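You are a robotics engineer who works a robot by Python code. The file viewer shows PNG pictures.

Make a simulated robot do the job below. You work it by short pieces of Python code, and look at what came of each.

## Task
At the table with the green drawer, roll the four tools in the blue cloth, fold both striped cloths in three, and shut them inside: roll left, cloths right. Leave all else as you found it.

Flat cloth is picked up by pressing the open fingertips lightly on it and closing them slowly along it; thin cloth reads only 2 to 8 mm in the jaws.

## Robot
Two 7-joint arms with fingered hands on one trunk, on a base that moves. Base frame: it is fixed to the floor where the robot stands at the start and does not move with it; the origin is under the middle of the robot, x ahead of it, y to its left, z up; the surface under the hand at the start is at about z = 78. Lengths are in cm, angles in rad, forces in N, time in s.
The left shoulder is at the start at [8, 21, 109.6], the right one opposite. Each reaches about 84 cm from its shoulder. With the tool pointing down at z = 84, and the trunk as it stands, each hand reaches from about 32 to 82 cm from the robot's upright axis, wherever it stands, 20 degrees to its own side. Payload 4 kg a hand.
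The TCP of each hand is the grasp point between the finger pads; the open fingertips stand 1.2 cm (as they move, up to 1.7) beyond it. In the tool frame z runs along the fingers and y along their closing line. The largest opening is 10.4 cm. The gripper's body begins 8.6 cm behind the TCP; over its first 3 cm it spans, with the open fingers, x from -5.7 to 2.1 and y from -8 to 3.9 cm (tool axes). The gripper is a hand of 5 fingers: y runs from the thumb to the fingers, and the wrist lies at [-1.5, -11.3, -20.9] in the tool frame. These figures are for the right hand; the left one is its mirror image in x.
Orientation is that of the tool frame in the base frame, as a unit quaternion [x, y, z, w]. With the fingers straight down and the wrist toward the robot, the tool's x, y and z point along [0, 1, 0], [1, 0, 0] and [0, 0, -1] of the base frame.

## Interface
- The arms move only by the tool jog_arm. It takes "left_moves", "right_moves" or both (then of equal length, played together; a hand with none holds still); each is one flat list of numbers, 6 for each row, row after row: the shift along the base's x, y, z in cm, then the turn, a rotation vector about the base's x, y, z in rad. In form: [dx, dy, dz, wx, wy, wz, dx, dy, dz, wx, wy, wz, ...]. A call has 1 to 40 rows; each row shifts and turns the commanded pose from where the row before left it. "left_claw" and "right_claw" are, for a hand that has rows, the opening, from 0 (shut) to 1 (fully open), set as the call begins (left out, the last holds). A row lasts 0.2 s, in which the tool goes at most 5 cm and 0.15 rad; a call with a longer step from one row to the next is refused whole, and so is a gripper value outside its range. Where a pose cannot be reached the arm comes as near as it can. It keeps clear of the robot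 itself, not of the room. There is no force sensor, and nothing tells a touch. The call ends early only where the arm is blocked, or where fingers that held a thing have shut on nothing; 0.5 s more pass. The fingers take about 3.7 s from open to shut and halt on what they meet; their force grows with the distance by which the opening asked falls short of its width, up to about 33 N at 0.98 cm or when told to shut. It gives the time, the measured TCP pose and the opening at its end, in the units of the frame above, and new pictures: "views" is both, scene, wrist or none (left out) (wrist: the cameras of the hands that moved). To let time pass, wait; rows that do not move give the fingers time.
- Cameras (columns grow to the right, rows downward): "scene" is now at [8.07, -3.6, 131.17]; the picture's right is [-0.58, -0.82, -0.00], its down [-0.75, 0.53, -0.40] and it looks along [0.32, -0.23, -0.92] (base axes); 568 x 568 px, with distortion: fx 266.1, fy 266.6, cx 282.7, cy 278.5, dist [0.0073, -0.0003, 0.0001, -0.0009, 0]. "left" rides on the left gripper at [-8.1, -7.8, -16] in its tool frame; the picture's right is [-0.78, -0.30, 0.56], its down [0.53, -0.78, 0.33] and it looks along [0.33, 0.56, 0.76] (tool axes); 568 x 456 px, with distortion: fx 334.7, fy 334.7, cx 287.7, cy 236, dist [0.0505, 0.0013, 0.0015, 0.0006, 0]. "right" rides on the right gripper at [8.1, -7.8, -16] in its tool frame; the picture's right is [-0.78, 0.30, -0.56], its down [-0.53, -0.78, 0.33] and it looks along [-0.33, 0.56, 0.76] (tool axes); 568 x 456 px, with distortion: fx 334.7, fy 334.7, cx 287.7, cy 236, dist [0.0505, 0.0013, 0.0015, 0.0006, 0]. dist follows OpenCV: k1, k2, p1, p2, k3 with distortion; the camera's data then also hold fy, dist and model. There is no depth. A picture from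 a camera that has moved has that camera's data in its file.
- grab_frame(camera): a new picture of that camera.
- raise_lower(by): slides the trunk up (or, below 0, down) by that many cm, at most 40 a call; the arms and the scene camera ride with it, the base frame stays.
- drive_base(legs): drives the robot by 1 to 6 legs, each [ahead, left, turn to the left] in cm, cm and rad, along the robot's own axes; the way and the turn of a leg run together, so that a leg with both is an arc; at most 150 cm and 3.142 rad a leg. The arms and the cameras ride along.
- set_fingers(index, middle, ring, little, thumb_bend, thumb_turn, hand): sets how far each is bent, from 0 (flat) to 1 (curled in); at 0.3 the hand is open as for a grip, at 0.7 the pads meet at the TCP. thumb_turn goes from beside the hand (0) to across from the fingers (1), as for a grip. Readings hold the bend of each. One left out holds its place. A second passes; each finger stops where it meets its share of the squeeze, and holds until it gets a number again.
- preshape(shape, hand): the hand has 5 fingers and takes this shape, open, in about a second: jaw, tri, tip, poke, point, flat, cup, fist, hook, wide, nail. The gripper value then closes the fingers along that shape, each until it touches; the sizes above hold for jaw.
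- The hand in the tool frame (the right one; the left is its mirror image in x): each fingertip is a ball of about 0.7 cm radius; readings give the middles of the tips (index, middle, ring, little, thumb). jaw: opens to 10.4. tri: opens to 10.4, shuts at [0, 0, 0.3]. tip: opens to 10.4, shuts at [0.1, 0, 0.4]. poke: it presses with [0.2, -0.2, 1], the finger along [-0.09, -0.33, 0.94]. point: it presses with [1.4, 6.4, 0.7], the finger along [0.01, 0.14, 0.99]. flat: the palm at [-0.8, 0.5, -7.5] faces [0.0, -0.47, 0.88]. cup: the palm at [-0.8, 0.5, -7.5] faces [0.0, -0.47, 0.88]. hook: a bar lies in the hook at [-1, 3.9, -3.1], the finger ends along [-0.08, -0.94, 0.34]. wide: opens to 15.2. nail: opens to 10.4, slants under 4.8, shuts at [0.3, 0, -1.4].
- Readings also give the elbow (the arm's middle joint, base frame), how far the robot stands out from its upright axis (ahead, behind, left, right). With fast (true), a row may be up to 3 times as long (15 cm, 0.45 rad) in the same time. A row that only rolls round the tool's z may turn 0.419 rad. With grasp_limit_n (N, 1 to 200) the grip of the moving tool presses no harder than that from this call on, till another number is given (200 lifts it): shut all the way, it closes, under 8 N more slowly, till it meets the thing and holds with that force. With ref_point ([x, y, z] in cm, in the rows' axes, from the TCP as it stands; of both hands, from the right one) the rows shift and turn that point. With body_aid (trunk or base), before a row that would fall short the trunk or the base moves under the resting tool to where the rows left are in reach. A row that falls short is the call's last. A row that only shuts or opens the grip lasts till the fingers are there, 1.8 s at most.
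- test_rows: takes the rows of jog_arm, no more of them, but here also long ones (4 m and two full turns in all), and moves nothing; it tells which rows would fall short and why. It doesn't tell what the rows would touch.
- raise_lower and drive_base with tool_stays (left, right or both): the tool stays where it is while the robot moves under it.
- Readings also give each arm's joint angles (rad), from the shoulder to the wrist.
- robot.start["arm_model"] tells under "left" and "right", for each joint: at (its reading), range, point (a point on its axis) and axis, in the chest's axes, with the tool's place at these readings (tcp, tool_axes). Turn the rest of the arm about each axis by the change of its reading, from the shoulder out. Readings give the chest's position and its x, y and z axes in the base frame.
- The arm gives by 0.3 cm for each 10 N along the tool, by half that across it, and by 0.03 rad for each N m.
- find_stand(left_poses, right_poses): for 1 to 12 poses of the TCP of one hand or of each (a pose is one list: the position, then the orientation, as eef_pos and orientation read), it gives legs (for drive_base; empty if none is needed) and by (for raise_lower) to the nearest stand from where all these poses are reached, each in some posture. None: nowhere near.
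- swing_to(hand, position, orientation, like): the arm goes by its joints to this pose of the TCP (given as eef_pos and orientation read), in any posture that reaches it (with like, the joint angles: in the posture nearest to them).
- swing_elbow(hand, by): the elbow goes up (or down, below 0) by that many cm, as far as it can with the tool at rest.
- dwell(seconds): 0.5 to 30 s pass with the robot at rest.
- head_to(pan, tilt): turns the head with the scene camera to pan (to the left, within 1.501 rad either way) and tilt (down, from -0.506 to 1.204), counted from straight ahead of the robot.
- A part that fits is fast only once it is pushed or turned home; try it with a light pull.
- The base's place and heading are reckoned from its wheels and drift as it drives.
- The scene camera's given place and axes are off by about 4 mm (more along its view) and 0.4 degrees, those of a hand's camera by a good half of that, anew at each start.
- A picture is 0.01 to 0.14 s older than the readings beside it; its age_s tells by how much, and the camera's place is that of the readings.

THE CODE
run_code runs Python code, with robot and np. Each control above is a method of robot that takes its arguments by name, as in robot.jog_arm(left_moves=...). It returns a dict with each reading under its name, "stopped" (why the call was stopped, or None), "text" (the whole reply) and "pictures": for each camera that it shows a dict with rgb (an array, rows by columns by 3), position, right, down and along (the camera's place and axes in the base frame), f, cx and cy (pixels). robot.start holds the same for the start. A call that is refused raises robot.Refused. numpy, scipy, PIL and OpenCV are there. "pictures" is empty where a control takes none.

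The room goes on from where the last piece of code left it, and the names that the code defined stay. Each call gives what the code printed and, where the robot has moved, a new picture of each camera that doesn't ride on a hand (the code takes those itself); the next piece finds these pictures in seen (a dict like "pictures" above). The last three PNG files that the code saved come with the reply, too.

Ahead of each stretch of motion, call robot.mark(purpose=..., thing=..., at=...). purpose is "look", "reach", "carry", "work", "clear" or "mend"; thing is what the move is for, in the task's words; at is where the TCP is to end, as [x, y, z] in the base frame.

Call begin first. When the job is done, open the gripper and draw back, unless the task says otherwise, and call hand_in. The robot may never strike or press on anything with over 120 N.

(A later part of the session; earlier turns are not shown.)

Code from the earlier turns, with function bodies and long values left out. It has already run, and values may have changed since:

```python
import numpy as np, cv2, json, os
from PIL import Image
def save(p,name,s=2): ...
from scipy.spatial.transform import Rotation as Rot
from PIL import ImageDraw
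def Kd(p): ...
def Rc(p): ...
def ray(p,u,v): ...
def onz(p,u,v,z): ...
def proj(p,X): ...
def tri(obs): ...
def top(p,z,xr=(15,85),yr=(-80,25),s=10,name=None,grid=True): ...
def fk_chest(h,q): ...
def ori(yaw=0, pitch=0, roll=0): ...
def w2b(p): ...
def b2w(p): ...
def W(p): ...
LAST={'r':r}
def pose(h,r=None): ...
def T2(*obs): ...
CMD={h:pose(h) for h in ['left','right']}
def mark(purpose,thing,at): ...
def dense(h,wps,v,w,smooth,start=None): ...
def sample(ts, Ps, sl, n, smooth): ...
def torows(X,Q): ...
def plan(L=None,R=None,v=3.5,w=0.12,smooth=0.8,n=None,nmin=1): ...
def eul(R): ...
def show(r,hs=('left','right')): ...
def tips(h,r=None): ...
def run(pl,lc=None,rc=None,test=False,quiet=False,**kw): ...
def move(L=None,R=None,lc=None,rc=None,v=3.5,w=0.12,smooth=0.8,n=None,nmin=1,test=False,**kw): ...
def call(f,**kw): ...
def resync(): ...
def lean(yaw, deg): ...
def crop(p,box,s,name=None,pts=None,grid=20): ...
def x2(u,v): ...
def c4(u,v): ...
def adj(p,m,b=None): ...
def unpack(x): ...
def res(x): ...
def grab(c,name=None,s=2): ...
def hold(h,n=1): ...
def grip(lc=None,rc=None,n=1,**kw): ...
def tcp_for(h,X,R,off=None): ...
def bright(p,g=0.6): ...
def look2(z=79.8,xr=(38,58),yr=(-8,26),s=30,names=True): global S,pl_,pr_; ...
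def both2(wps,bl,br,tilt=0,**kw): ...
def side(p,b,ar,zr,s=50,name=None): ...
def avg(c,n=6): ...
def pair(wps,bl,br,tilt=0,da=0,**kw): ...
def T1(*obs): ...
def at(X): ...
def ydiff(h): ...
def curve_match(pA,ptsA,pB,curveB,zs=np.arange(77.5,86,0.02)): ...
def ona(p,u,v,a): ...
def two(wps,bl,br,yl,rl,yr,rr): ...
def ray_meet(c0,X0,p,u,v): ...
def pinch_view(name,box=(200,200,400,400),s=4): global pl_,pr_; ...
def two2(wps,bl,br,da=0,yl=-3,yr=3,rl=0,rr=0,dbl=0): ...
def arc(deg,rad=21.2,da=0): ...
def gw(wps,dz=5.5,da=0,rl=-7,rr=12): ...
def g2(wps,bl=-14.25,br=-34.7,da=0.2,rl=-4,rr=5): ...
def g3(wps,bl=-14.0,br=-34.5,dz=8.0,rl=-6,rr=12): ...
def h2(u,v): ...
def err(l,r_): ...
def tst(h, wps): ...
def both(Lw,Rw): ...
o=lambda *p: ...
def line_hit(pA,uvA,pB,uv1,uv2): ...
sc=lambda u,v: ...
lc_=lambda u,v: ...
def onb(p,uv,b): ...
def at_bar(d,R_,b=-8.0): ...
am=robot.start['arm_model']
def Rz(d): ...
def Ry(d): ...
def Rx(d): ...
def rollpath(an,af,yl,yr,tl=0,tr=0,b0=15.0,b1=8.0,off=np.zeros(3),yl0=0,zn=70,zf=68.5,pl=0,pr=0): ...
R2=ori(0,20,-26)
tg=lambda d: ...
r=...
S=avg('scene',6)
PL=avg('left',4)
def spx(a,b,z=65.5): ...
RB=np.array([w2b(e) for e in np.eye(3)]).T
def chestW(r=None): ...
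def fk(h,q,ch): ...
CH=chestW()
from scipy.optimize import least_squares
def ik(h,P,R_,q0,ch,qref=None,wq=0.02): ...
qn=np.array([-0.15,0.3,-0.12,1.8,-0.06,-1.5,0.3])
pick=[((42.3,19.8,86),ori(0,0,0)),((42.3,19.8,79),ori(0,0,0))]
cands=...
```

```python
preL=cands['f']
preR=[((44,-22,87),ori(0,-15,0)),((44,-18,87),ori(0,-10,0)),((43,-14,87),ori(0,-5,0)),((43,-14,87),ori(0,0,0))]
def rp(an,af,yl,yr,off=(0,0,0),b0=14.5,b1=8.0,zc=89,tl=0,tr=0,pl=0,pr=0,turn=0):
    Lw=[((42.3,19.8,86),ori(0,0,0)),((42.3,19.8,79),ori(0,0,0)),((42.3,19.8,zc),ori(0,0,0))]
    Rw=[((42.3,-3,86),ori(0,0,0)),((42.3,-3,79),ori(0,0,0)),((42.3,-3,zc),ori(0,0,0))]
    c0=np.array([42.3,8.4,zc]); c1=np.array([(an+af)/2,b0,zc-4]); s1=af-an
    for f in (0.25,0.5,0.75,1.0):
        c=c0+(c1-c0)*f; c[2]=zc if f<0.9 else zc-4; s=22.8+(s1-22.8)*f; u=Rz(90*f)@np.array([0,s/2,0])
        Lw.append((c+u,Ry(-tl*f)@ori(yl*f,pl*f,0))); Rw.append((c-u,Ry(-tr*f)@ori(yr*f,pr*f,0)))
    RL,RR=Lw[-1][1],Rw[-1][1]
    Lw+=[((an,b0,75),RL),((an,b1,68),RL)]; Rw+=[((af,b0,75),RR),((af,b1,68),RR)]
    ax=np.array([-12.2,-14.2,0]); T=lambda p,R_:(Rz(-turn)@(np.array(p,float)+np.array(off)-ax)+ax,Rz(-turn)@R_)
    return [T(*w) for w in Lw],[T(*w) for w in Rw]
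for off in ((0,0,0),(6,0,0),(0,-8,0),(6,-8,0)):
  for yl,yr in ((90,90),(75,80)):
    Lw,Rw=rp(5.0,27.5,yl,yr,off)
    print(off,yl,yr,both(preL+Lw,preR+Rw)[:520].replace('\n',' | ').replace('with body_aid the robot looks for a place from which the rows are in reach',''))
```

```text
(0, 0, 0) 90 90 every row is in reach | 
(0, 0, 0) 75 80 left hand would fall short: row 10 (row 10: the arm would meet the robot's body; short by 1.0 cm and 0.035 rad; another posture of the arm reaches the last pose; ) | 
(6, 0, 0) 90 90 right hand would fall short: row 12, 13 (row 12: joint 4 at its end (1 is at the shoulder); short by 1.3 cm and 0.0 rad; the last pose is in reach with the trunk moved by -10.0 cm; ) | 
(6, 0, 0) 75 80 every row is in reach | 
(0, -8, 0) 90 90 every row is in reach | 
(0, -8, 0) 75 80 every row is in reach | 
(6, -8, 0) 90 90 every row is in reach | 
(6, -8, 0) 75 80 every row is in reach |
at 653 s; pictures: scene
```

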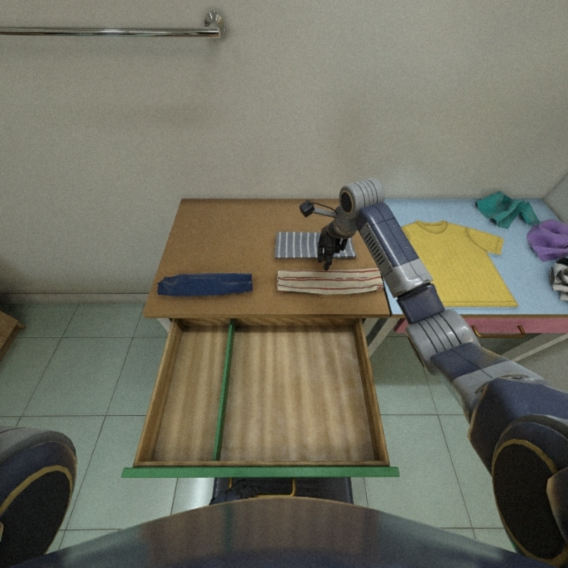

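```python
p0,R0=CMD['left']; print(p0)
up=[(p0-R0[:,2]*3.0,R0),((-6.6,-5,77),ori(0,22,-26)),((-4,-3,81),ori(0,28,-24))]
pick=[((42.3,19.8,85),ori(0,0,0))]
cands={
 'f2':up+[((10,0,81.5),ori(0,45,-15)),((30,6,84),ori(0,45,-5)),((40,14,86),ori(0,15,0))],
 'f3':up+[((10,2,81.5),ori(0,42,-12)),((28,10,84),ori(0,40,0)),((38,17,86),ori(0,15,0))],
 'f4':up+[((10,2,81.5),ori(0,35,-12)),((26,10,84),ori(0,30,0)),((38,17,86),ori(0,12,0))],
 'f5':up+[((10,4,81.5),ori(0,45,-5)),((28,12,84),ori(5,45,0)),((38,17,86),ori(0,15,0))],
 'f6':up+[((12,0,81.5),ori(0,55,-10)),((30,8,84),ori(0,55,0)),((40,16,86),ori(0,20,0))],
}
Lw,Rw=rp(5.0,27.5,90,90)
for k,c in cands.items():
    pr=[((44,-24+i*1.5,87),ori(0,-20+3*i,0)) for i in range(len(c))]
    print(k,both(c+Lw,pr+Rw)[:200].replace('\n',''))
q=np.array(LAST['r']['left_joint angles'])
for p,R_ in cands['f3']+pick:
    q,e=ik('left',np.array(p,float),R_,q,CH); pts=fk('left',q,CH)[2]; print(np.round(p),q.round(2),round(e,2),pts[3].round(0),pts[5].round(0))
```

```text
[-6.29478791 -8.09134405 68.62390514]
f2 left hand would fall short: row 6, 7, 8, 9, 10, 11, 12 (row 6: joint 2, 5 at its end (1 is at the shoulder); short by 3.4 cm and 0.14 rad; another posture of the arm reaches the last pose; with body_a
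f3 left hand would fall short: row 6, 7, 8, 9, 10, 11, 12 (row 6: joint 2, 5 at its end (1 is at the shoulder); short by 3.8 cm and 0.14 rad; another posture of the arm reaches the last pose; with body_a
f4 left hand would fall short: row 6, 7, 8, 9, 10, 11, 12 (row 6: joint 2, 5 at its end (1 is at the shoulder); short by 6.6 cm and 0.157 rad; another posture of the arm reaches the last pose; with body_
f5 left hand would fall short: row 6, 7, 8, 9, 10, 11, 12 (row 6: joint 2, 5 at its end (1 is at the shoulder); short by 2.9 cm and 0.14 rad; another posture of the arm reaches the last pose; with body_a
f6 left hand would fall short: row 6, 7, 8, 9, 10, 11, 12 (row 6: joint 2, 5 at its end (1 is at the shoulder); short by 1.7 cm and 0.087 rad; another posture of the arm reaches the last pose; with body_
[-7. -7. 71.] [-0.28 -1.13 -0.41  1.43  0.46  0.86 -0.03] 0.0 [-31.  16. 111.] [-25.   1.  85.]
[-7. -5. 77.] [-0.66 -1.13 -0.61  1.64  0.96  1.09 -0.37] 0.0 [-26.  25. 110.] [-25.   3.  90.]
[-4 -3 81] [-0.8  -1.13 -0.64  1.76  1.06  1.26 -0.49] 0.0 [-23.  28. 110.] [-24.   4.  92.]
[10.  2. 82.] [-0.82 -1.02 -0.27  1.82  1.11  1.13 -0.64] 0.0 [-22.  27. 107.] [-12.   5.  89.]
[28 10 84] [-1.11 -0.9   0.46  1.93  1.73  0.64 -1.11] 0.0 [-16.  29. 104.] [ 6. 11. 93.]
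[38 17 86] [-1.65 -1.13  0.98  1.81  2.84  0.56 -1.63] 3.47 [ -4.  35. 110.] [19. 18. 99.]
[42. 20. 85.] [-1.77 -1.13  1.03  1.59  2.84  0.43 -1.55] 8.68 [ -1.  34. 110.] [23. 21. 97.]
at 653 s; pictures: scene
```

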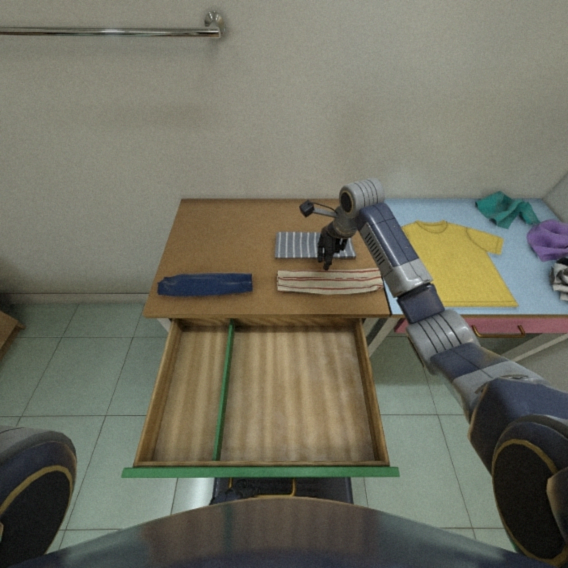

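```python
def hand_pts(h):
    # rough hull of the hand in tri (right hand), mirrored for the left; with radius
    P=[(0.9,0.8,0.4,.75),(-0.9,0.8,0.4,.75),(0,-0.8,0.3,.75),(0.9,3.0,-4.2,.95),(-0.9,3.0,-4.2,.95),(-2.8,2.6,-4.3,.95),(-4.5,2.0,-4.8,.95),(-2.5,-0.7,-5.6,.75),(-3.7,-0.8,-6.1,.75),
       (0,-2.2,-2.5,1.0),(0,-4.5,-6,2.0),(-5.7,3.9,-8.6,0),(2.1,3.9,-8.6,0),(-5.7,-3,-8.6,0),(2.1,-8,-8.6,0),(-3,-8,-8.6,0),(-5.7,-8,-11.6,0),(-5.7,3.9,-11.6,0),(8.1,-7.8,-16,2.6),(-1.5,-11.3,-20.9,5.0)]
    P=np.array(P,float)
    if h=='left': P[:,0]*=-1
    return P
def lowest(h,p,R_):
    H=hand_pts(h); X=H[:,:3]@R_.T+p; i=np.argmin(X[:,2]-H[:,3]); return X[i].round(0),round(X[i,2]-H[i,3],1)
q=np.array(LAST['r']['left_joint angles'])
for end in (((0,-3,84),ori(0,10,-20)),((4,0,84),ori(0,-5,-12)),((-2,-3,82),ori(0,20,-24))):
    q=np.array(LAST['r']['left_joint angles'])
    for p,R_ in up[:2]+[end]: q,e=ik('left',np.array(p,float),R_,q,CH)
    q1,e=ik('left',np.array([42.3,19.8,88.]),ori(0,0,0),qn,CH)
    print(end[0],q.round(2),q1.round(2))
    for f in np.linspace(0,1,9):
        p,R_,pts,_=fk('left',q+(q1-q)*f,CH); print('   ',p.round(0),eul(R_),lowest('left',p,R_),pts[3].round(0))
```

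```text
(0, -3, 84) [-1.19 -1.13 -0.53  2.22  1.68  1.16 -0.95] [ 0.33  0.48  0.08  1.54  0.2  -1.42 -0.38]
    [-0. -3. 84.] [  0.  10. -20.] (array([ 1., -2., 83.]), np.float64(82.7)) [-14.  33. 110.]
    [  5. -13.  87.] [-12.3  23.9 -34.1] (array([  6., -13.,  86.]), np.float64(85.7)) [-17.  29. 105.]
    [ 10. -20.  90.] [-28.8  40.4 -36.6] (array([ 10., -20.,  90.]), np.float64(88.8)) [-19.  23. 100.]
    [ 17. -24.  92.] [-39.6  49.4 -29.9] (array([  9., -15.,  90.]), np.float64(89.8)) [-18.  17.  97.]
    [ 24. -24.  91.] [-42.   48.2 -20.1] (array([ 24., -24.,  90.]), np.float64(89.4)) [-15.  12.  94.]
    [ 33. -19.  89.] [-38.1  40.1 -11.3] (array([ 33., -19.,  88.]), np.float64(87.4)) [-10.   9.  92.]
    [40. -9. 87.] [-29.5  27.9  -5.1] (array([40., -8., 86.]), np.float64(85.6)) [-4.  7. 92.]
    [44.  5. 86.] [-16.7  14.1  -1.5] (array([43.,  5., 86.]), np.float64(85.2)) [ 2.  8. 92.]
    [42. 20. 88.] [ 0. -0.  0.] (array([43., 19., 88.]), np.float64(86.9)) [ 7. 11. 94.]
(4, 0, 84) [-1.85 -1.13 -0.05  2.45  2.49  1.36 -1.05] [ 0.33  0.48  0.08  1.54  0.2  -1.42 -0.38]
    [ 4. -0. 84.] [  0.2  -4.9 -11.7] (array([ 5.,  1., 83.]), np.float64(82.6)) [  3.  34. 111.]
    [  8. -11.  87.] [ -1.7   5.1 -36.1] (array([  9., -10.,  86.]), np.float64(85.6)) [ -4.  32. 105.]
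    [ 13. -18.  93.] [-18.4  27.4 -50.1] (array([ 14., -18.,  92.]), np.float64(91.4)) [-10.  28. 101.]
    [ 18. -23.  98.] [-40.5  52.2 -47.7] (array([ 10., -10.,  94.]), np.float64(93.8)) [-13.  21.  97.]
    [ 24. -24.  99.] [-48.3  59.5 -35.6] (array([ 9., -5., 99.]), np.float64(93.8)) [-13.  15.  94.]
    [ 31. -22.  97.] [-44.9  52.7 -22.8] (array([ 25., -12.,  95.]), np.float64(94.6)) [-9. 10. 92.]
    [ 40. -13.  93.] [-35.2  38.2 -12.7] (array([ 39., -13.,  92.]), np.float64(91.3)) [-4.  7. 92.]
    [45.  2. 89.] [-20.2  19.6  -5.6] (array([44.,  2., 89.]), np.float64(87.8)) [ 2.  7. 92.]
    [42. 20. 88.] [ 0. -0.  0.] (array([43., 19., 88.]), np.float64(86.9)) [ 7. 11. 94.]
(-2, -3, 82) [-1.   -1.13 -0.6   1.96  1.31  1.18 -0.65] [ 0.33  0.48  0.08  1.54  0.2  -1.42 -0.38]
    [-2. -3. 82.] [  0.  20. -24.] (array([-3., -3., 81.]), np.float64(80.7)) [-18.  31. 110.]
    [  3. -13.  83.] [-12.5  28.7 -33.1] (array([  2., -13.,  82.]), np.float64(81.6)) [-20.  26. 105.]
    [  9. -20.  84.] [-25.6  38.3 -33.6] (array([  9., -20.,  83.]), np.float64(82.7)) [-21.  21. 100.]
    [ 17. -23.  85.] [-33.6  42.5 -27.7] (array([ 16., -23.,  84.]), np.float64(83.1)) [-19.  16.  97.]
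    [ 25. -22.  84.] [-35.1  40.  -19.4] (array([ 25., -22.,  83.]), np.float64(82.6)) [-15.  11.  94.]
    [ 34. -16.  83.] [-31.6  32.7 -11.4] (array([ 34., -16.,  83.]), np.float64(81.9)) [-10.   8.  92.]
    [41. -6. 83.] [-24.1  22.7  -5.3] (array([40., -6., 83.]), np.float64(82.0)) [-4.  7. 92.]
    [44.  7. 85.] [-13.4  11.4  -1.4] (array([43.,  7., 84.]), np.float64(83.6)) [ 2.  8. 92.]
    [42. 20. 88.] [ 0. -0.  0.] (array([43., 19., 88.]), np.float64(86.9)) [ 7. 11. 94.]
at 653 s; pictures: none, as the robot has not moved
```

```python
import time as _t
res=[]
t0=_t.time()
def cand(yaw,pit,rol,b1,b2):
    return [(p0-R0[:,2]*3.0,R0),((-6.4,-5.5,77),ori(0,22,-26)),((-3,-4,80.5),ori(yaw*0.3,26,-26)),((10,b1,81.5),ori(yaw,pit,rol)),((27,b2,83.5),ori(yaw,pit*0.7,rol*0.5)),((38,(b2+19.8)/2+2,86),ori(yaw*0.4,8,0))]
for yaw in (0,-15,-30):
  for pit in (30,45):
    for rol in (-15,-30):
      for b1,b2 in ((-4,0),(-10,-10),(4,10)):
        c=cand(yaw,pit,rol,b1,b2)
        t=tst('left',c+[((42.3,19.8,86),ori(0,0,0)),((42.3,19.8,79),ori(0,0,0))])
        res.append((yaw,pit,rol,b1,b2,t.startswith('every'),t[:90]))
print(_t.time()-t0)
for x in res: print(x[:6],'' if x[5] else x[6][27:])
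```

```text
33.92022943496704
(0, 30, -15, -4, 0, False)  row 6, 7, 8 (row 6: joint 1, 5 at its end (1 is at the shoulde
(0, 30, -15, -10, -10, False)  row 6, 7, 8 (row 6: joint 5 at its end (1 is at the shoulder);
(0, 30, -15, 4, 10, False)  row 5, 6, 7, 8 (row 5: joint 1, 2 at its end (1 is at the shou
(0, 30, -30, -4, 0, False)  row 6, 7, 8 (row 6: joint 1, 2, 5 at its end (1 is at the shou
(0, 30, -30, -10, -10, False)  row 6, 7, 8 (row 6: joint 5 at its end (1 is at the shoulder);
(0, 30, -30, 4, 10, False)  row 5, 6, 7, 8 (row 5: joint 1, 2 at its end (1 is at the shou
(0, 45, -15, -4, 0, False)  row 6, 7, 8 (row 6: joint 1, 2, 5 at its end (1 is at the shou
(0, 45, -15, -10, -10, False)  row 4, 6, 7, 8 (row 4: the arm would meet the robot's body; sh
(0, 45, -15, 4, 10, False)  row 6, 7, 8 (row 6: joint 2, 5 at its end (1 is at the shoulde
(0, 45, -30, -4, 0, False)  row 6, 7, 8 (row 6: joint 1, 2, 5 at its end (1 is at the shou
(0, 45, -30, -10, -10, False)  row 6, 7, 8 (row 6: joint 5 at its end (1 is at the shoulder);
(0, 45, -30, 4, 10, False)  row 6, 7, 8 (row 6: joint 2, 5 at its end (1 is at the shoulde
(-15, 30, -15, -4, 0, False)  row 6, 7, 8 (row 6: joint 2, 5 at its end (1 is at the shoulde
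(-15, 30, -15, -10, -10, False)  row 6, 7, 8 (row 6: joint 1, 5 at its end (1 is at the shoulde
(-15, 30, -15, 4, 10, False)  row 4, 5, 6, 7, 8 (row 4: joint 1, 2 at its end (1 is at the s
(-15, 30, -30, -4, 0, False)  row 6, 7, 8 (row 6: joint 2, 5 at its end (1 is at the shoulde
(-15, 30, -30, -10, -10, False)  row 6, 7, 8 (row 6: joint 1, 5 at its end (1 is at the shoulde
(-15, 30, -30, 4, 10, False)  row 4, 5, 6, 7, 8 (row 4: joint 1, 2 at its end (1 is at the s
(-15, 45, -15, -4, 0, False)  row 6, 7, 8 (row 6: joint 2, 5 at its end (1 is at the shoulde
(-15, 45, -15, -10, -10, False)  row 6, 7, 8 (row 6: joint 1, 5 at its end (1 is at the shoulde
(-15, 45, -15, 4, 10, False)  row 5, 6, 7, 8 (row 5: joint 1, 2 at its end (1 is at the shou
(-15, 45, -30, -4, 0, False)  row 6, 7, 8 (row 6: joint 2, 5 at its end (1 is at the shoulde
(-15, 45, -30, -10, -10, False)  row 6, 7, 8 (row 6: joint 1, 5 at its end (1 is at the shoulde
(-15, 45, -30, 4, 10, False)  row 5, 6, 7, 8 (row 5: joint 1, 2 at its end (1 is at the shou
(-30, 30, -15, -4, 0, False)  row 6, 7, 8 (row 6: joint 2, 5 at its end (1 is at the shoulde
(-30, 30, -15, -10, -10, False)  row 6, 7, 8 (row 6: joint 1, 5 at its end (1 is at the shoulde
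(-30, 30, -15, 4, 10, False)  row 4, 5, 6, 7, 8 (row 4: joint 1, 2 at its end (1 is at the s
(-30, 30, -30, -4, 0, False)  row 7, 8 (row 7: joint 1 at its end (1 is at the shoulder); sh
(-30, 30, -30, -10, -10, False)  row 5, 6, 7, 8 (row 5: joint 1, 5 at its end (1 is at the shou
(-30, 30, -30, 4, 10, False)  row 4, 5, 6, 7, 8 (row 4: joint 1, 2 at its end (1 is at the s
(-30, 45, -15, -4, 0, False)  row 7, 8 (row 7: joint 1 at its end (1 is at the shoulder); sh
(-30, 45, -15, -10, -10, True) 
(-30, 45, -15, 4, 10, False)  row 5, 6, 7, 8 (row 5: joint 1, 2 at its end (1 is at the shou
(-30, 45, -30, -4, 0, False)  row 7, 8 (row 7: joint 1 at its end (1 is at the shoulder); sh
(-30, 45, -30, -10, -10, True) 
(-30, 45, -30, 4, 10, False)  row 5, 6, 7, 8 (row 5: joint 1, 2 at its end (1 is at the shou
at 653 s; pictures: scene
```

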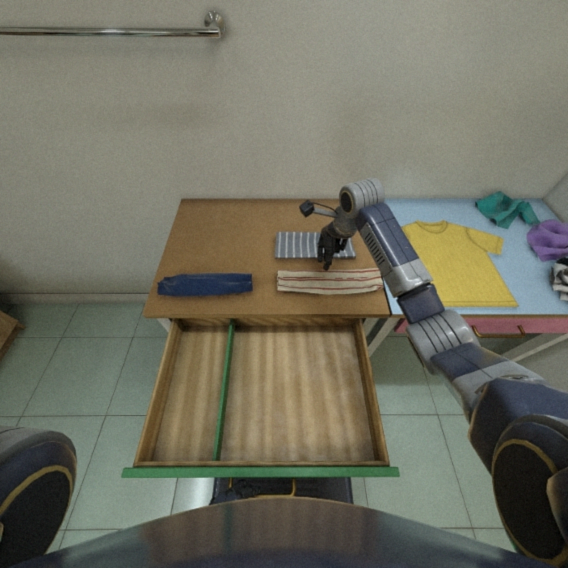

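```python
def cand(yaw,pit,rol,b1,b2):
    return [(p0-R0[:,2]*3.0,R0),((-6.4,-5.5,77),ori(0,22,-26)),((-3,-5,80.5),ori(yaw*0.3,26,-26)),((10,b1,82),ori(yaw,pit,rol)),((27,b2,84),ori(yaw,pit*0.7,rol*0.5)),((40,(b2-15.6)/2,86),ori(yaw*0.4,10,0)),((47.3,-15.6,85),ori(0,0,0))]
tailL=[((47.3,-15.6,79),ori(0,0,0)),((42,-15.6,90),ori(0,0,0)),((25,-8,89),ori(0,0,0)),((12,-4.8,84),ori(0,0,0)),((3.5,-4.8,75),ori(0,0,0)),((11,-4.8,67.5),ori(0,-25,3))]
for yaw in (-30,-40,-50):
  for pit in (35,48):
    for rol in (-15,-30):
      for b1,b2 in ((-10,-13),(-15,-19)):
        t=tst('left',cand(yaw,pit,rol,b1,b2)+tailL)
        print(yaw,pit,rol,b1,b2,'OK' if t.startswith('every') else t[27:110])
```

```text
-30 35 -15 -10 -13 OK
-30 35 -15 -15 -19  row 6, 7 (row 6: joint 1, 5 at its end (1 is at the shoulder); short by 12.0 cm an
-30 35 -30 -10 -13 OK
-30 35 -30 -15 -19 OK
-30 48 -15 -10 -13 OK
-30 48 -15 -15 -19 OK
-30 48 -30 -10 -13 OK
-30 48 -30 -15 -19  row 12, 13 (row 12: joint 3 at its end (1 is at the shoulder); short by 9.6 cm and
-40 35 -15 -10 -13 OK
-40 35 -15 -15 -19 OK
-40 35 -30 -10 -13 OK
-40 35 -30 -15 -19 OK
-40 48 -15 -10 -13 OK
-40 48 -15 -15 -19 OK
-40 48 -30 -10 -13 OK
-40 48 -30 -15 -19 OK
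-50 35 -15 -10 -13 OK
-50 35 -15 -15 -19 OK
-50 35 -30 -10 -13 OK
-50 35 -30 -15 -19 OK
-50 48 -15 -10 -13 OK
-50 48 -15 -15 -19 OK
-50 48 -30 -10 -13  row 5 (row 5: joint 1 at its end (1 is at the shoulder); short by 0.4 cm and 0.0 r
-50 48 -30 -15 -19 OK
at 653 s; pictures: scene
```

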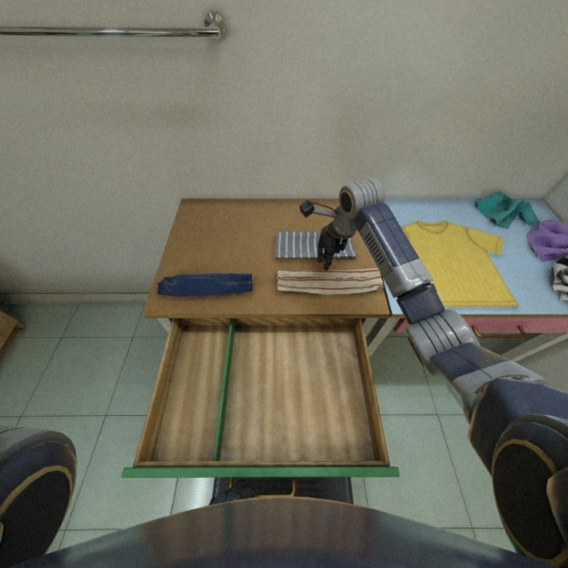

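```python
c=cand(-40,38,-20,-12,-15)
Lw=[(c[0][0],c[0][1],1.5),(c[1][0],c[1][1],2.2),(c[2][0],c[2][1],2.5)]+c[3:-1]+[((47.0,-15.6,84.0),ori(0,0,0),2.5)]
Rw=[((45,-33,87),ori(0,-10,3),1.0),((47.3,-41,84.0),ori(0,0,0),1.0)]
pl=plan(Lw,Rw,v=3.6,w=0.13)
X,Q=pl['left']
for i in range(0,len(X),2): print(i,X[i].round(1),lowest('left',X[i],Q[i].as_matrix()))
r=run(pl,test=True)
if 'every row' in r['text']:
    mark('clear','green drawer',c[2][0])
    r=grip(lc=2.7,n=3)
    mark('reach','red striped cloth',(47.0,-15.6,84.0))
    r=run(pl,lc=2.7,rc=2.7)
    print([l for l in r['text'].split('\n') if 'reach' in l])
    S=avg('scene',5); PL=avg('left',5); PR=avg('right',5)
    save(PL,'l.png',2); save(PR,'r.png',2)
```

```text
0 [-6.3 -8.1 68.6] (array([-7., -8., 68.]), np.float64(67.4))
2 [-6.9 -7.4 70.1] (array([-8., -8., 70.]), np.float64(68.8))
4 [-7.  -6.3 73.5] (array([-8., -7., 73.]), np.float64(72.2))
6 [-5.8 -5.5 77.4] (array([-6., -6., 77.]), np.float64(76.1))
8 [-2.2 -5.6 80.4] (array([-3., -6., 80.]), np.float64(79.1))
10 [ 3.8 -8.6 81.3] (array([ 3., -9., 81.]), np.float64(79.9))
12 [  9.9 -11.7  82. ] (array([  9., -12.,  81.]), np.float64(80.6))
14 [ 16.6 -13.2  82.8] (array([ 16., -13.,  82.]), np.float64(81.4))
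16 [ 23.4 -14.4  83.6] (array([ 23., -14.,  83.]), np.float64(82.2))
18 [ 30.  -15.1  84.5] (array([ 29., -15.,  84.]), np.float64(83.1))
20 [ 36.3 -15.2  85.4] (array([ 36., -15.,  85.]), np.float64(84.2))
22 [ 41.9 -15.4  85.4] (array([ 41., -15.,  85.]), np.float64(84.3))
24 [ 46.3 -15.6  84.2] (array([ 47., -15.,  84.]), np.float64(83.1))
25 rows: every row is in reach
left fingertips at the last pose, as now bent (base frame): [[39.0, -31.5, 84.1], [38.9, -29.5, 84.5], [39.3, -28.1, 91.0], [39.6, -26.9, 91.4], [38.3, -30.4, 84.3]]
right fingertips at the last pose, as now bent (base frame): [[32.6, -54.4, 83.6], [32.0, -56.1, 83.6], [29.0, -56.8, 89.6], [28.5, -57.7, 90.2], [28.7, -54.0, 83.7]]
left at [-6.27 -8.18 69.1 ] cmd-err [ 0.03 -0.09  0.48] ypr [ -0.4  20.4 -26. ] rot-err 0.007 gap 2.79 tri elbow [-32.  10. 110.] q [-0.09 -1.1  -0.31  1.35  0.13  0.81  0.17]
t 655.2 stopped None chest [-12.4 -14.1 121.6]
left at [ 46.99 -15.69  84.46] cmd-err [-0.01 -0.09  0.46] ypr [-0.5  0.2  0.1] rot-err 0.010 gap 2.73 tri elbow [ 9. -2. 96.] q [-0.57  0.64  0.15  1.18 -0.36 -1.21  0.44]
right at [ 47.33 -41.02  83.99] cmd-err [ 0.03 -0.02 -0.01] ypr [ 0.1 -0.1  0.2] rot-err 0.005 gap 2.63 tri elbow [  7. -45.  96.] q [ 0.61  0.59 -0.67  1.36  0.33 -1.18  0.07]
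t 661.4 stopped None chest [-12.2 -14.2 121.6]
[]
at 661 s; pictures: scene, l.png, r.png
```

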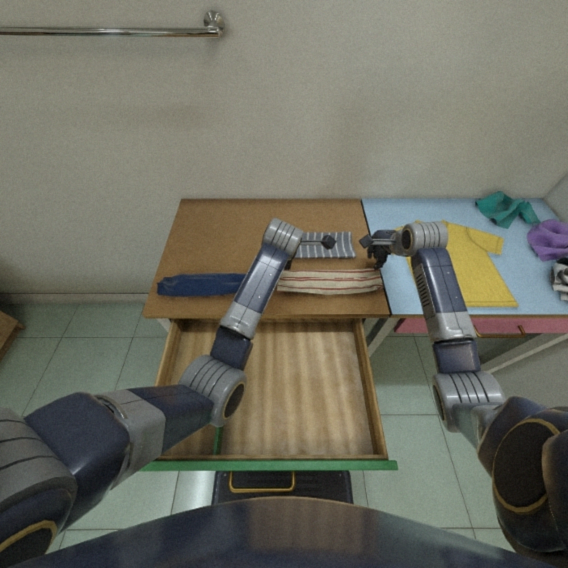

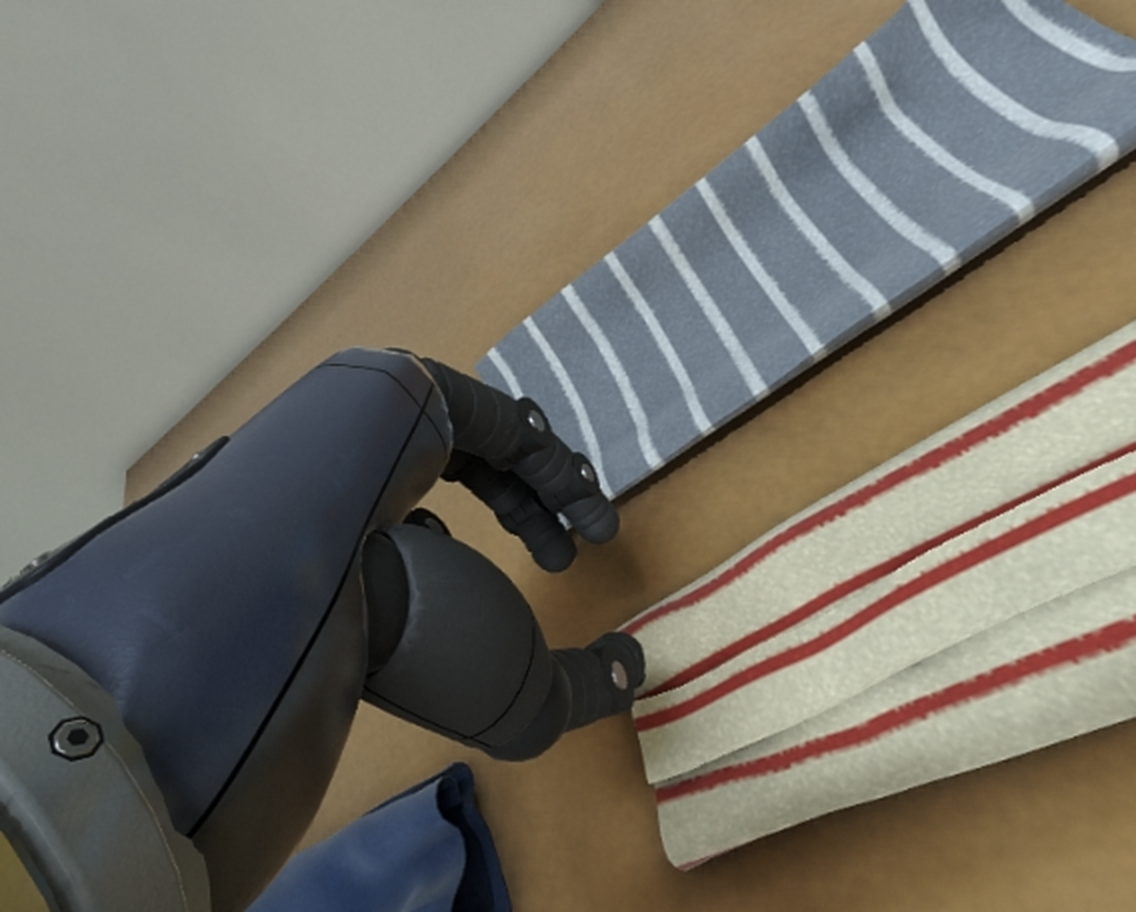

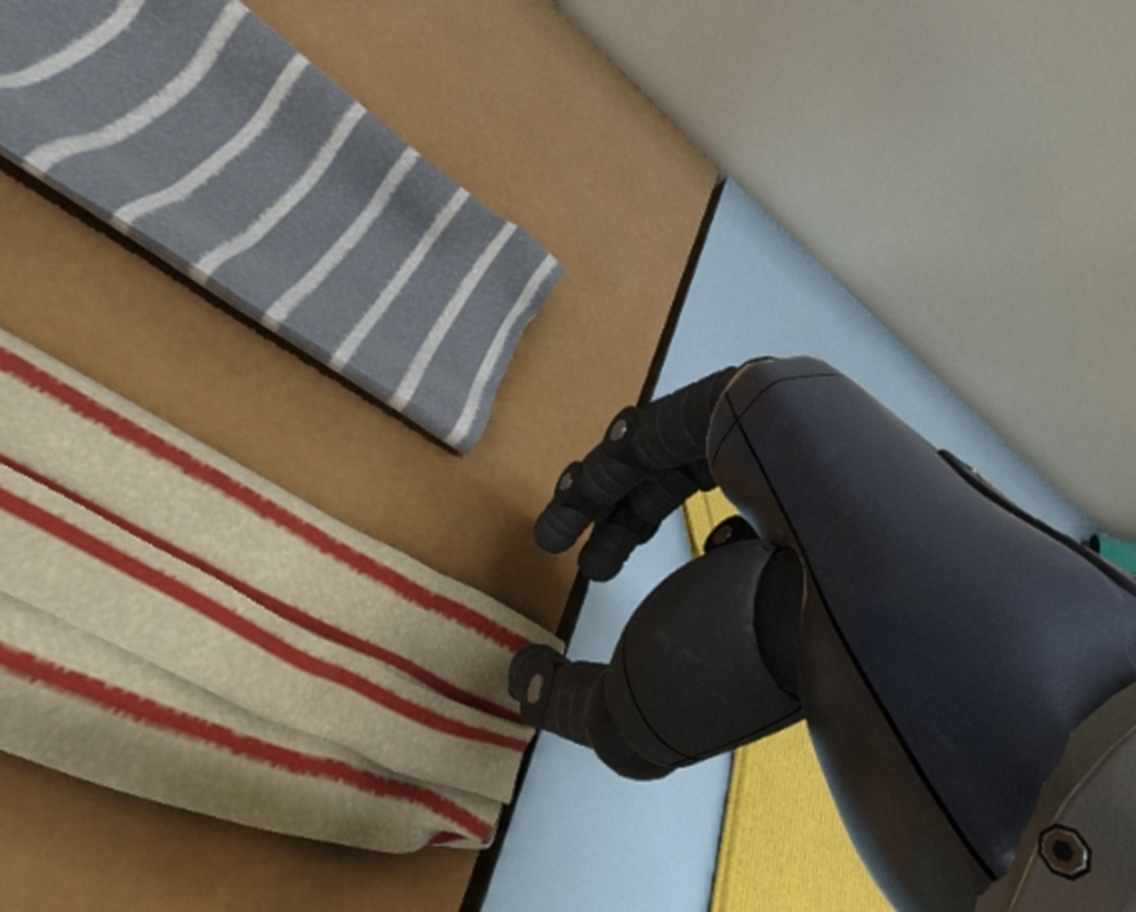

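```python
p,R_=pose('left'); CMD['left']=(p+[0.02,0,0.12],R_)
def duo(A,B,name):
    I=Image.new('RGB',(A.width+B.width,max(A.height,B.height))); I.paste(A,(0,0)); I.paste(B,(A.width,0)); I.save(name)
def topg(p,z,xr,yr,s):
    I=top(p,z,xr,yr,s,grid=False); D=ImageDraw.Draw(I,'RGBA')
    for x in range(int(np.ceil(xr[0])),int(xr[1])+1): D.line([(0,(xr[1]-x)*s),(I.width,(xr[1]-x)*s)],fill=(0,255,255,45)); D.text((2,(xr[1]-x)*s-11),str(x),fill=(0,0,0,255))
    for y in range(int(np.ceil(yr[0])),int(yr[1])+1): D.line([((yr[1]-y)*s,0),((yr[1]-y)*s,I.height)],fill=(0,255,255,45)); D.text(((yr[1]-y)*s+2,2),str(y),fill=(0,0,0,255))
    return I
duo(topg(PL,79.0,(37,54),(-26,-10),36),topg(PR,79.0,(37,54),(-46,-30),36),'t.png')
duo(topg(PL,79.0,(37,54),(-36,-22),36),topg(PR,79.0,(37,54),(-36,-22),36),'u.png')
top(S,65.5,xr=(-8,42),yr=(-45,28),s=12,name='s.png')
```

```text
at 661 s; pictures: t.png, u.png, s.png
```

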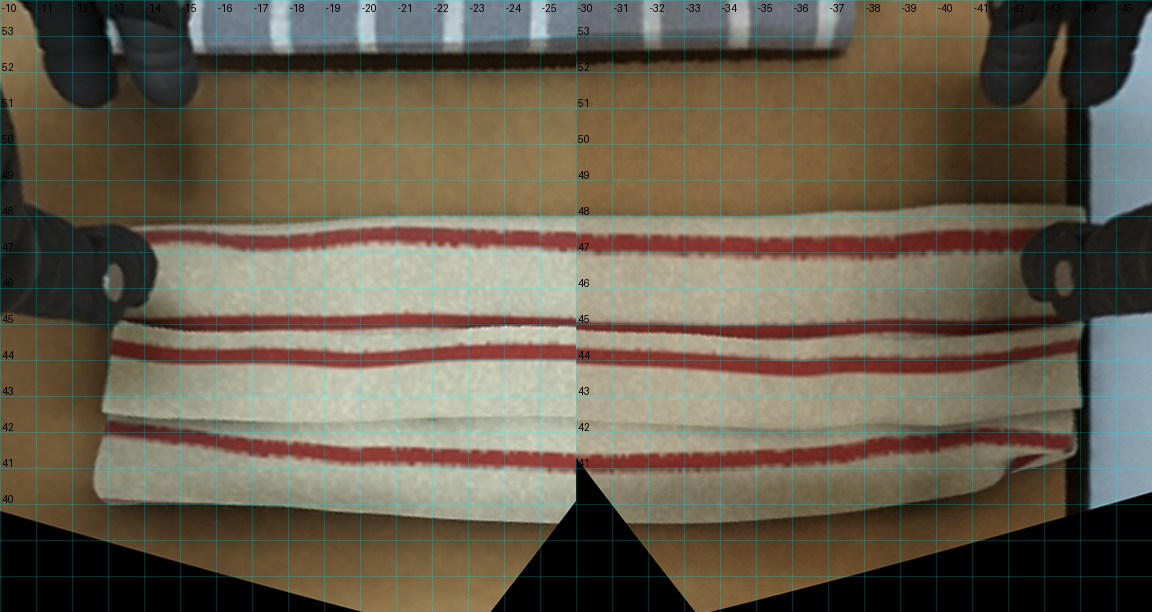

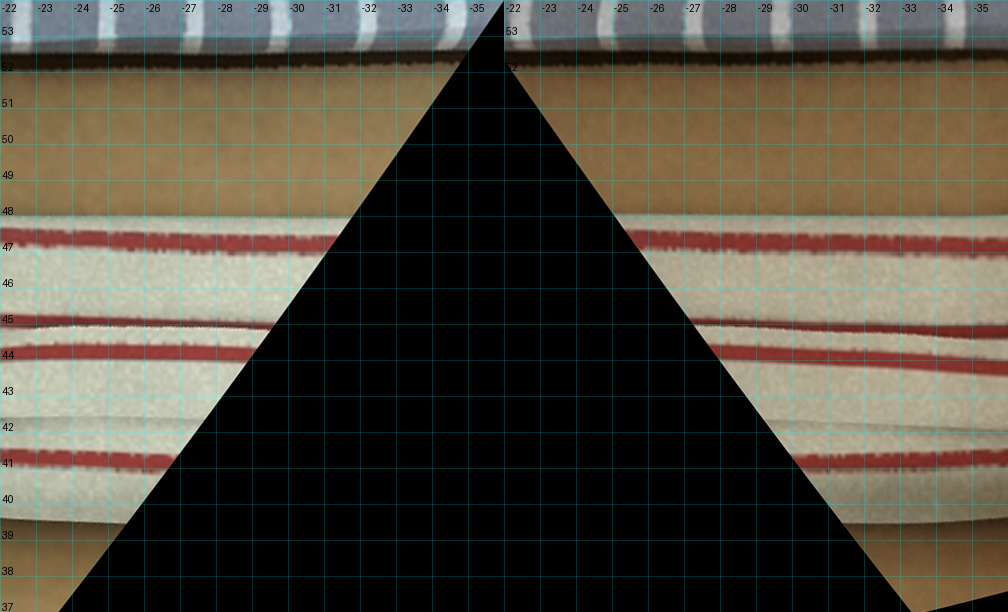

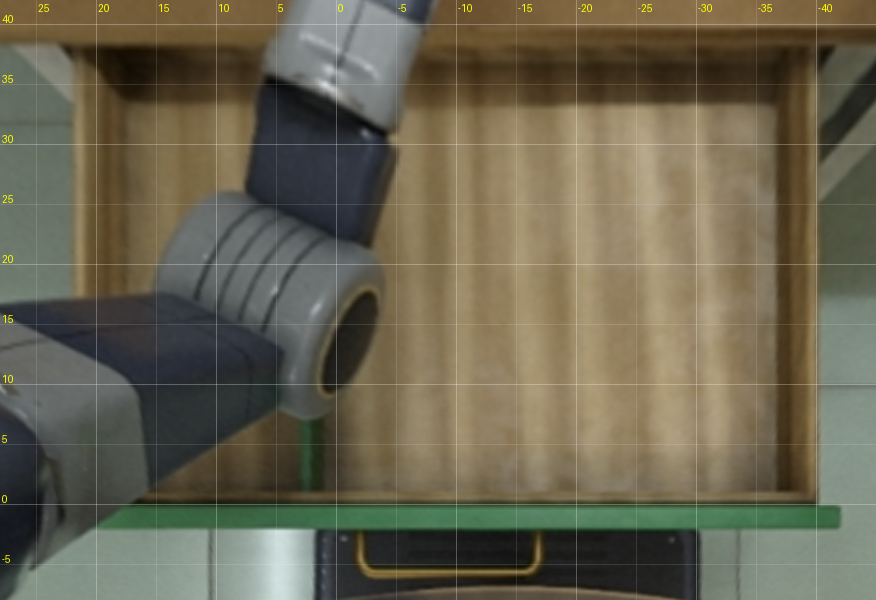

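```python
mark('reach','red striped cloth',(47.4,-15.7,78.9))
r=move(L=[((47.4,-15.7,81.2),ori(0,0,0),1.6),((47.4,-15.7,78.9),ori(0,0,0),0.9)],R=[((47.5,-40.8,81.2),ori(0,0,0),1.6),((47.5,-40.8,78.9),ori(0,0,0),0.9)])
print(tips('left').round(2)[[0,1,4]],tips('right').round(2)[[0,1,4]])
A0=avg('left',3); B0=avg('right',3)
duo(crop(A0,(230,200,390,400),3),crop(B0,(180,200,340,400),3),'a.png')
```

```text
left at [ 47.47 -15.74  79.33] cmd-err [ 0.07 -0.04  0.43] ypr [ 0.   0.1 -0.4] rot-err 0.007 gap 2.79 tri elbow [ 9. -2. 96.] q [-0.56  0.62  0.15  1.03 -0.38 -1.05  0.5 ]
right at [ 47.47 -40.81  79.33] cmd-err [-0.03 -0.01  0.43] ypr [ 0.2 -0.   0.2] rot-err 0.004 gap 2.72 tri elbow [  6. -44.  95.] q [ 0.59  0.55 -0.68  1.24  0.31 -1.03  0.04]
t 663.3 stopped None chest [-12.4 -14.2 121.7]
[[ 49.47 -16.67  79.01]
 [ 49.54 -14.86  78.95]
 [ 45.26 -15.64  78.99]] [[ 49.43 -39.87  78.9 ]
 [ 49.52 -41.67  78.97]
 [ 45.25 -41.03  79.09]]
at 663 s; pictures: scene, a.png
```

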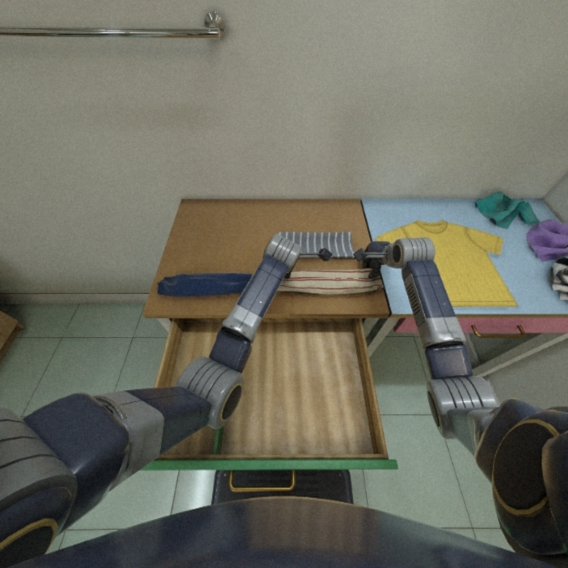

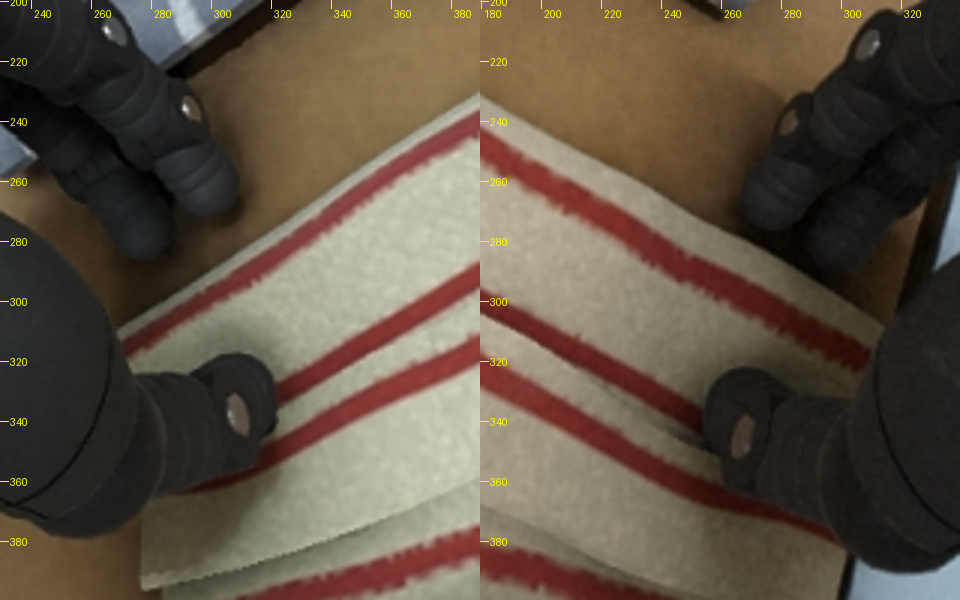

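```python
r=grip(lc=0,rc=0,n=7,grasp_limit_n=7)
print(ydiff('left'),ydiff('right'))
print(tips('left').round(2)[[0,1,4]],tips('right').round(2)[[0,1,4]])
A0=avg('left',3); B0=avg('right',3)
duo(crop(A0,(250,200,410,400),3),crop(B0,(160,200,320,400),3),'a.png')
```

```text
left at [ 47.48 -15.71  79.32] cmd-err [ 0.08 -0.01  0.42] ypr [ 0.   0.1 -0.4] rot-err 0.007 gap 0.0 tri elbow [ 9. -2. 96.] q [-0.56  0.62  0.15  1.03 -0.38 -1.05  0.5 ]
right at [ 47.48 -40.72  79.29] cmd-err [-0.02  0.08  0.39] ypr [0.2 0.1 0.2] rot-err 0.005 gap 0.12 tri elbow [  6. -44.  95.] q [ 0.59  0.55 -0.68  1.24  0.31 -1.03  0.04]
t 666.4 stopped None chest [-12.5 -14.2 121.6]
1.34 1.46
[[ 47.21 -16.55  79.  ]
 [ 47.5  -14.92  78.85]
 [ 46.01 -15.72  79.01]] [[ 47.64 -39.68  78.92]
 [ 47.59 -41.54  78.87]
 [ 46.15 -40.73  79.14]]
at 667 s; pictures: scene, a.png
```

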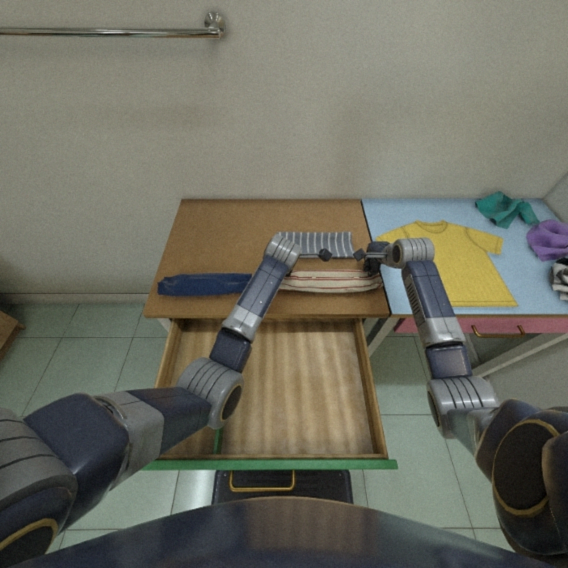

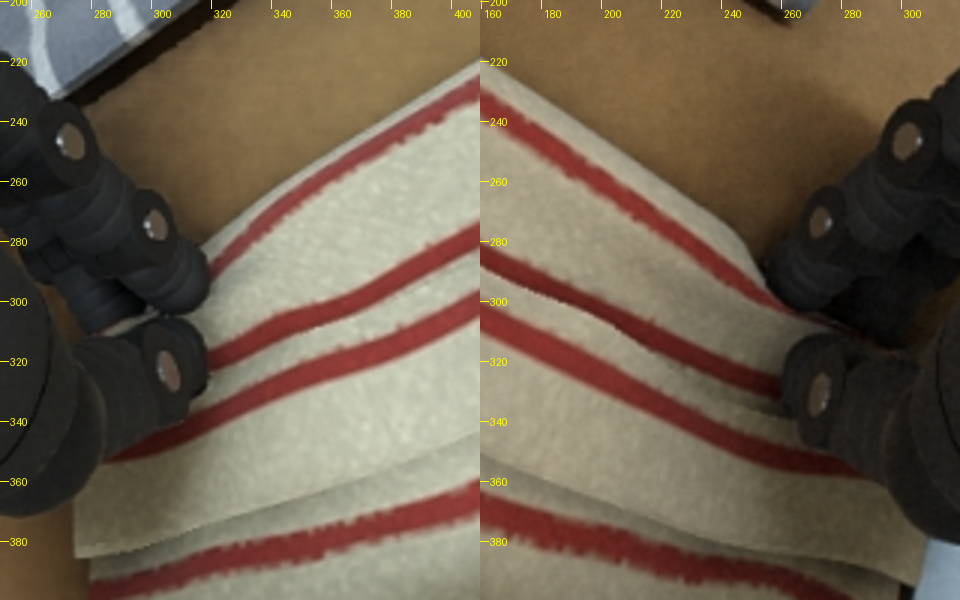

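```python
mark('carry','red striped cloth',(45.5,-15.7,83.5))
r=move(L=[((47.2,-15.7,80.8),ori(0,-2,0),0.8),((45.8,-15.7,83.6),ori(0,-6,0),1.2)],R=[((47.3,-40.8,80.8),ori(0,-2,0),0.8),((45.9,-40.8,83.6),ori(0,-6,0),1.2)])
print(ydiff('left'),ydiff('right'))
S=avg('scene',5); PL=avg('left',4); PR=avg('right',4)
save(PL,'l.png',2); save(PR,'r.png',2); crop(S,(260,230,400,310),8,'s.png')
```

```text
left at [ 45.81 -15.65  83.46] cmd-err [ 0.01  0.05 -0.14] ypr [ 0.  -6.  -0.3] rot-err 0.005 gap 0.0 tri elbow [10. -3. 97.] q [-0.56  0.67  0.17  1.13 -0.32 -1.29  0.42]
right at [ 45.91 -40.82  83.67] cmd-err [ 0.01 -0.02  0.07] ypr [ 0.2 -6.2  0. ] rot-err 0.004 gap 0.07 tri elbow [  8. -46.  96.] q [ 0.6   0.63 -0.68  1.33  0.35 -1.29  0.09]
t 668.4 stopped None chest [-12.2 -14.2 121.6]
1.25 1.25
at 669 s; pictures: scene, l.png, r.png, s.png
```

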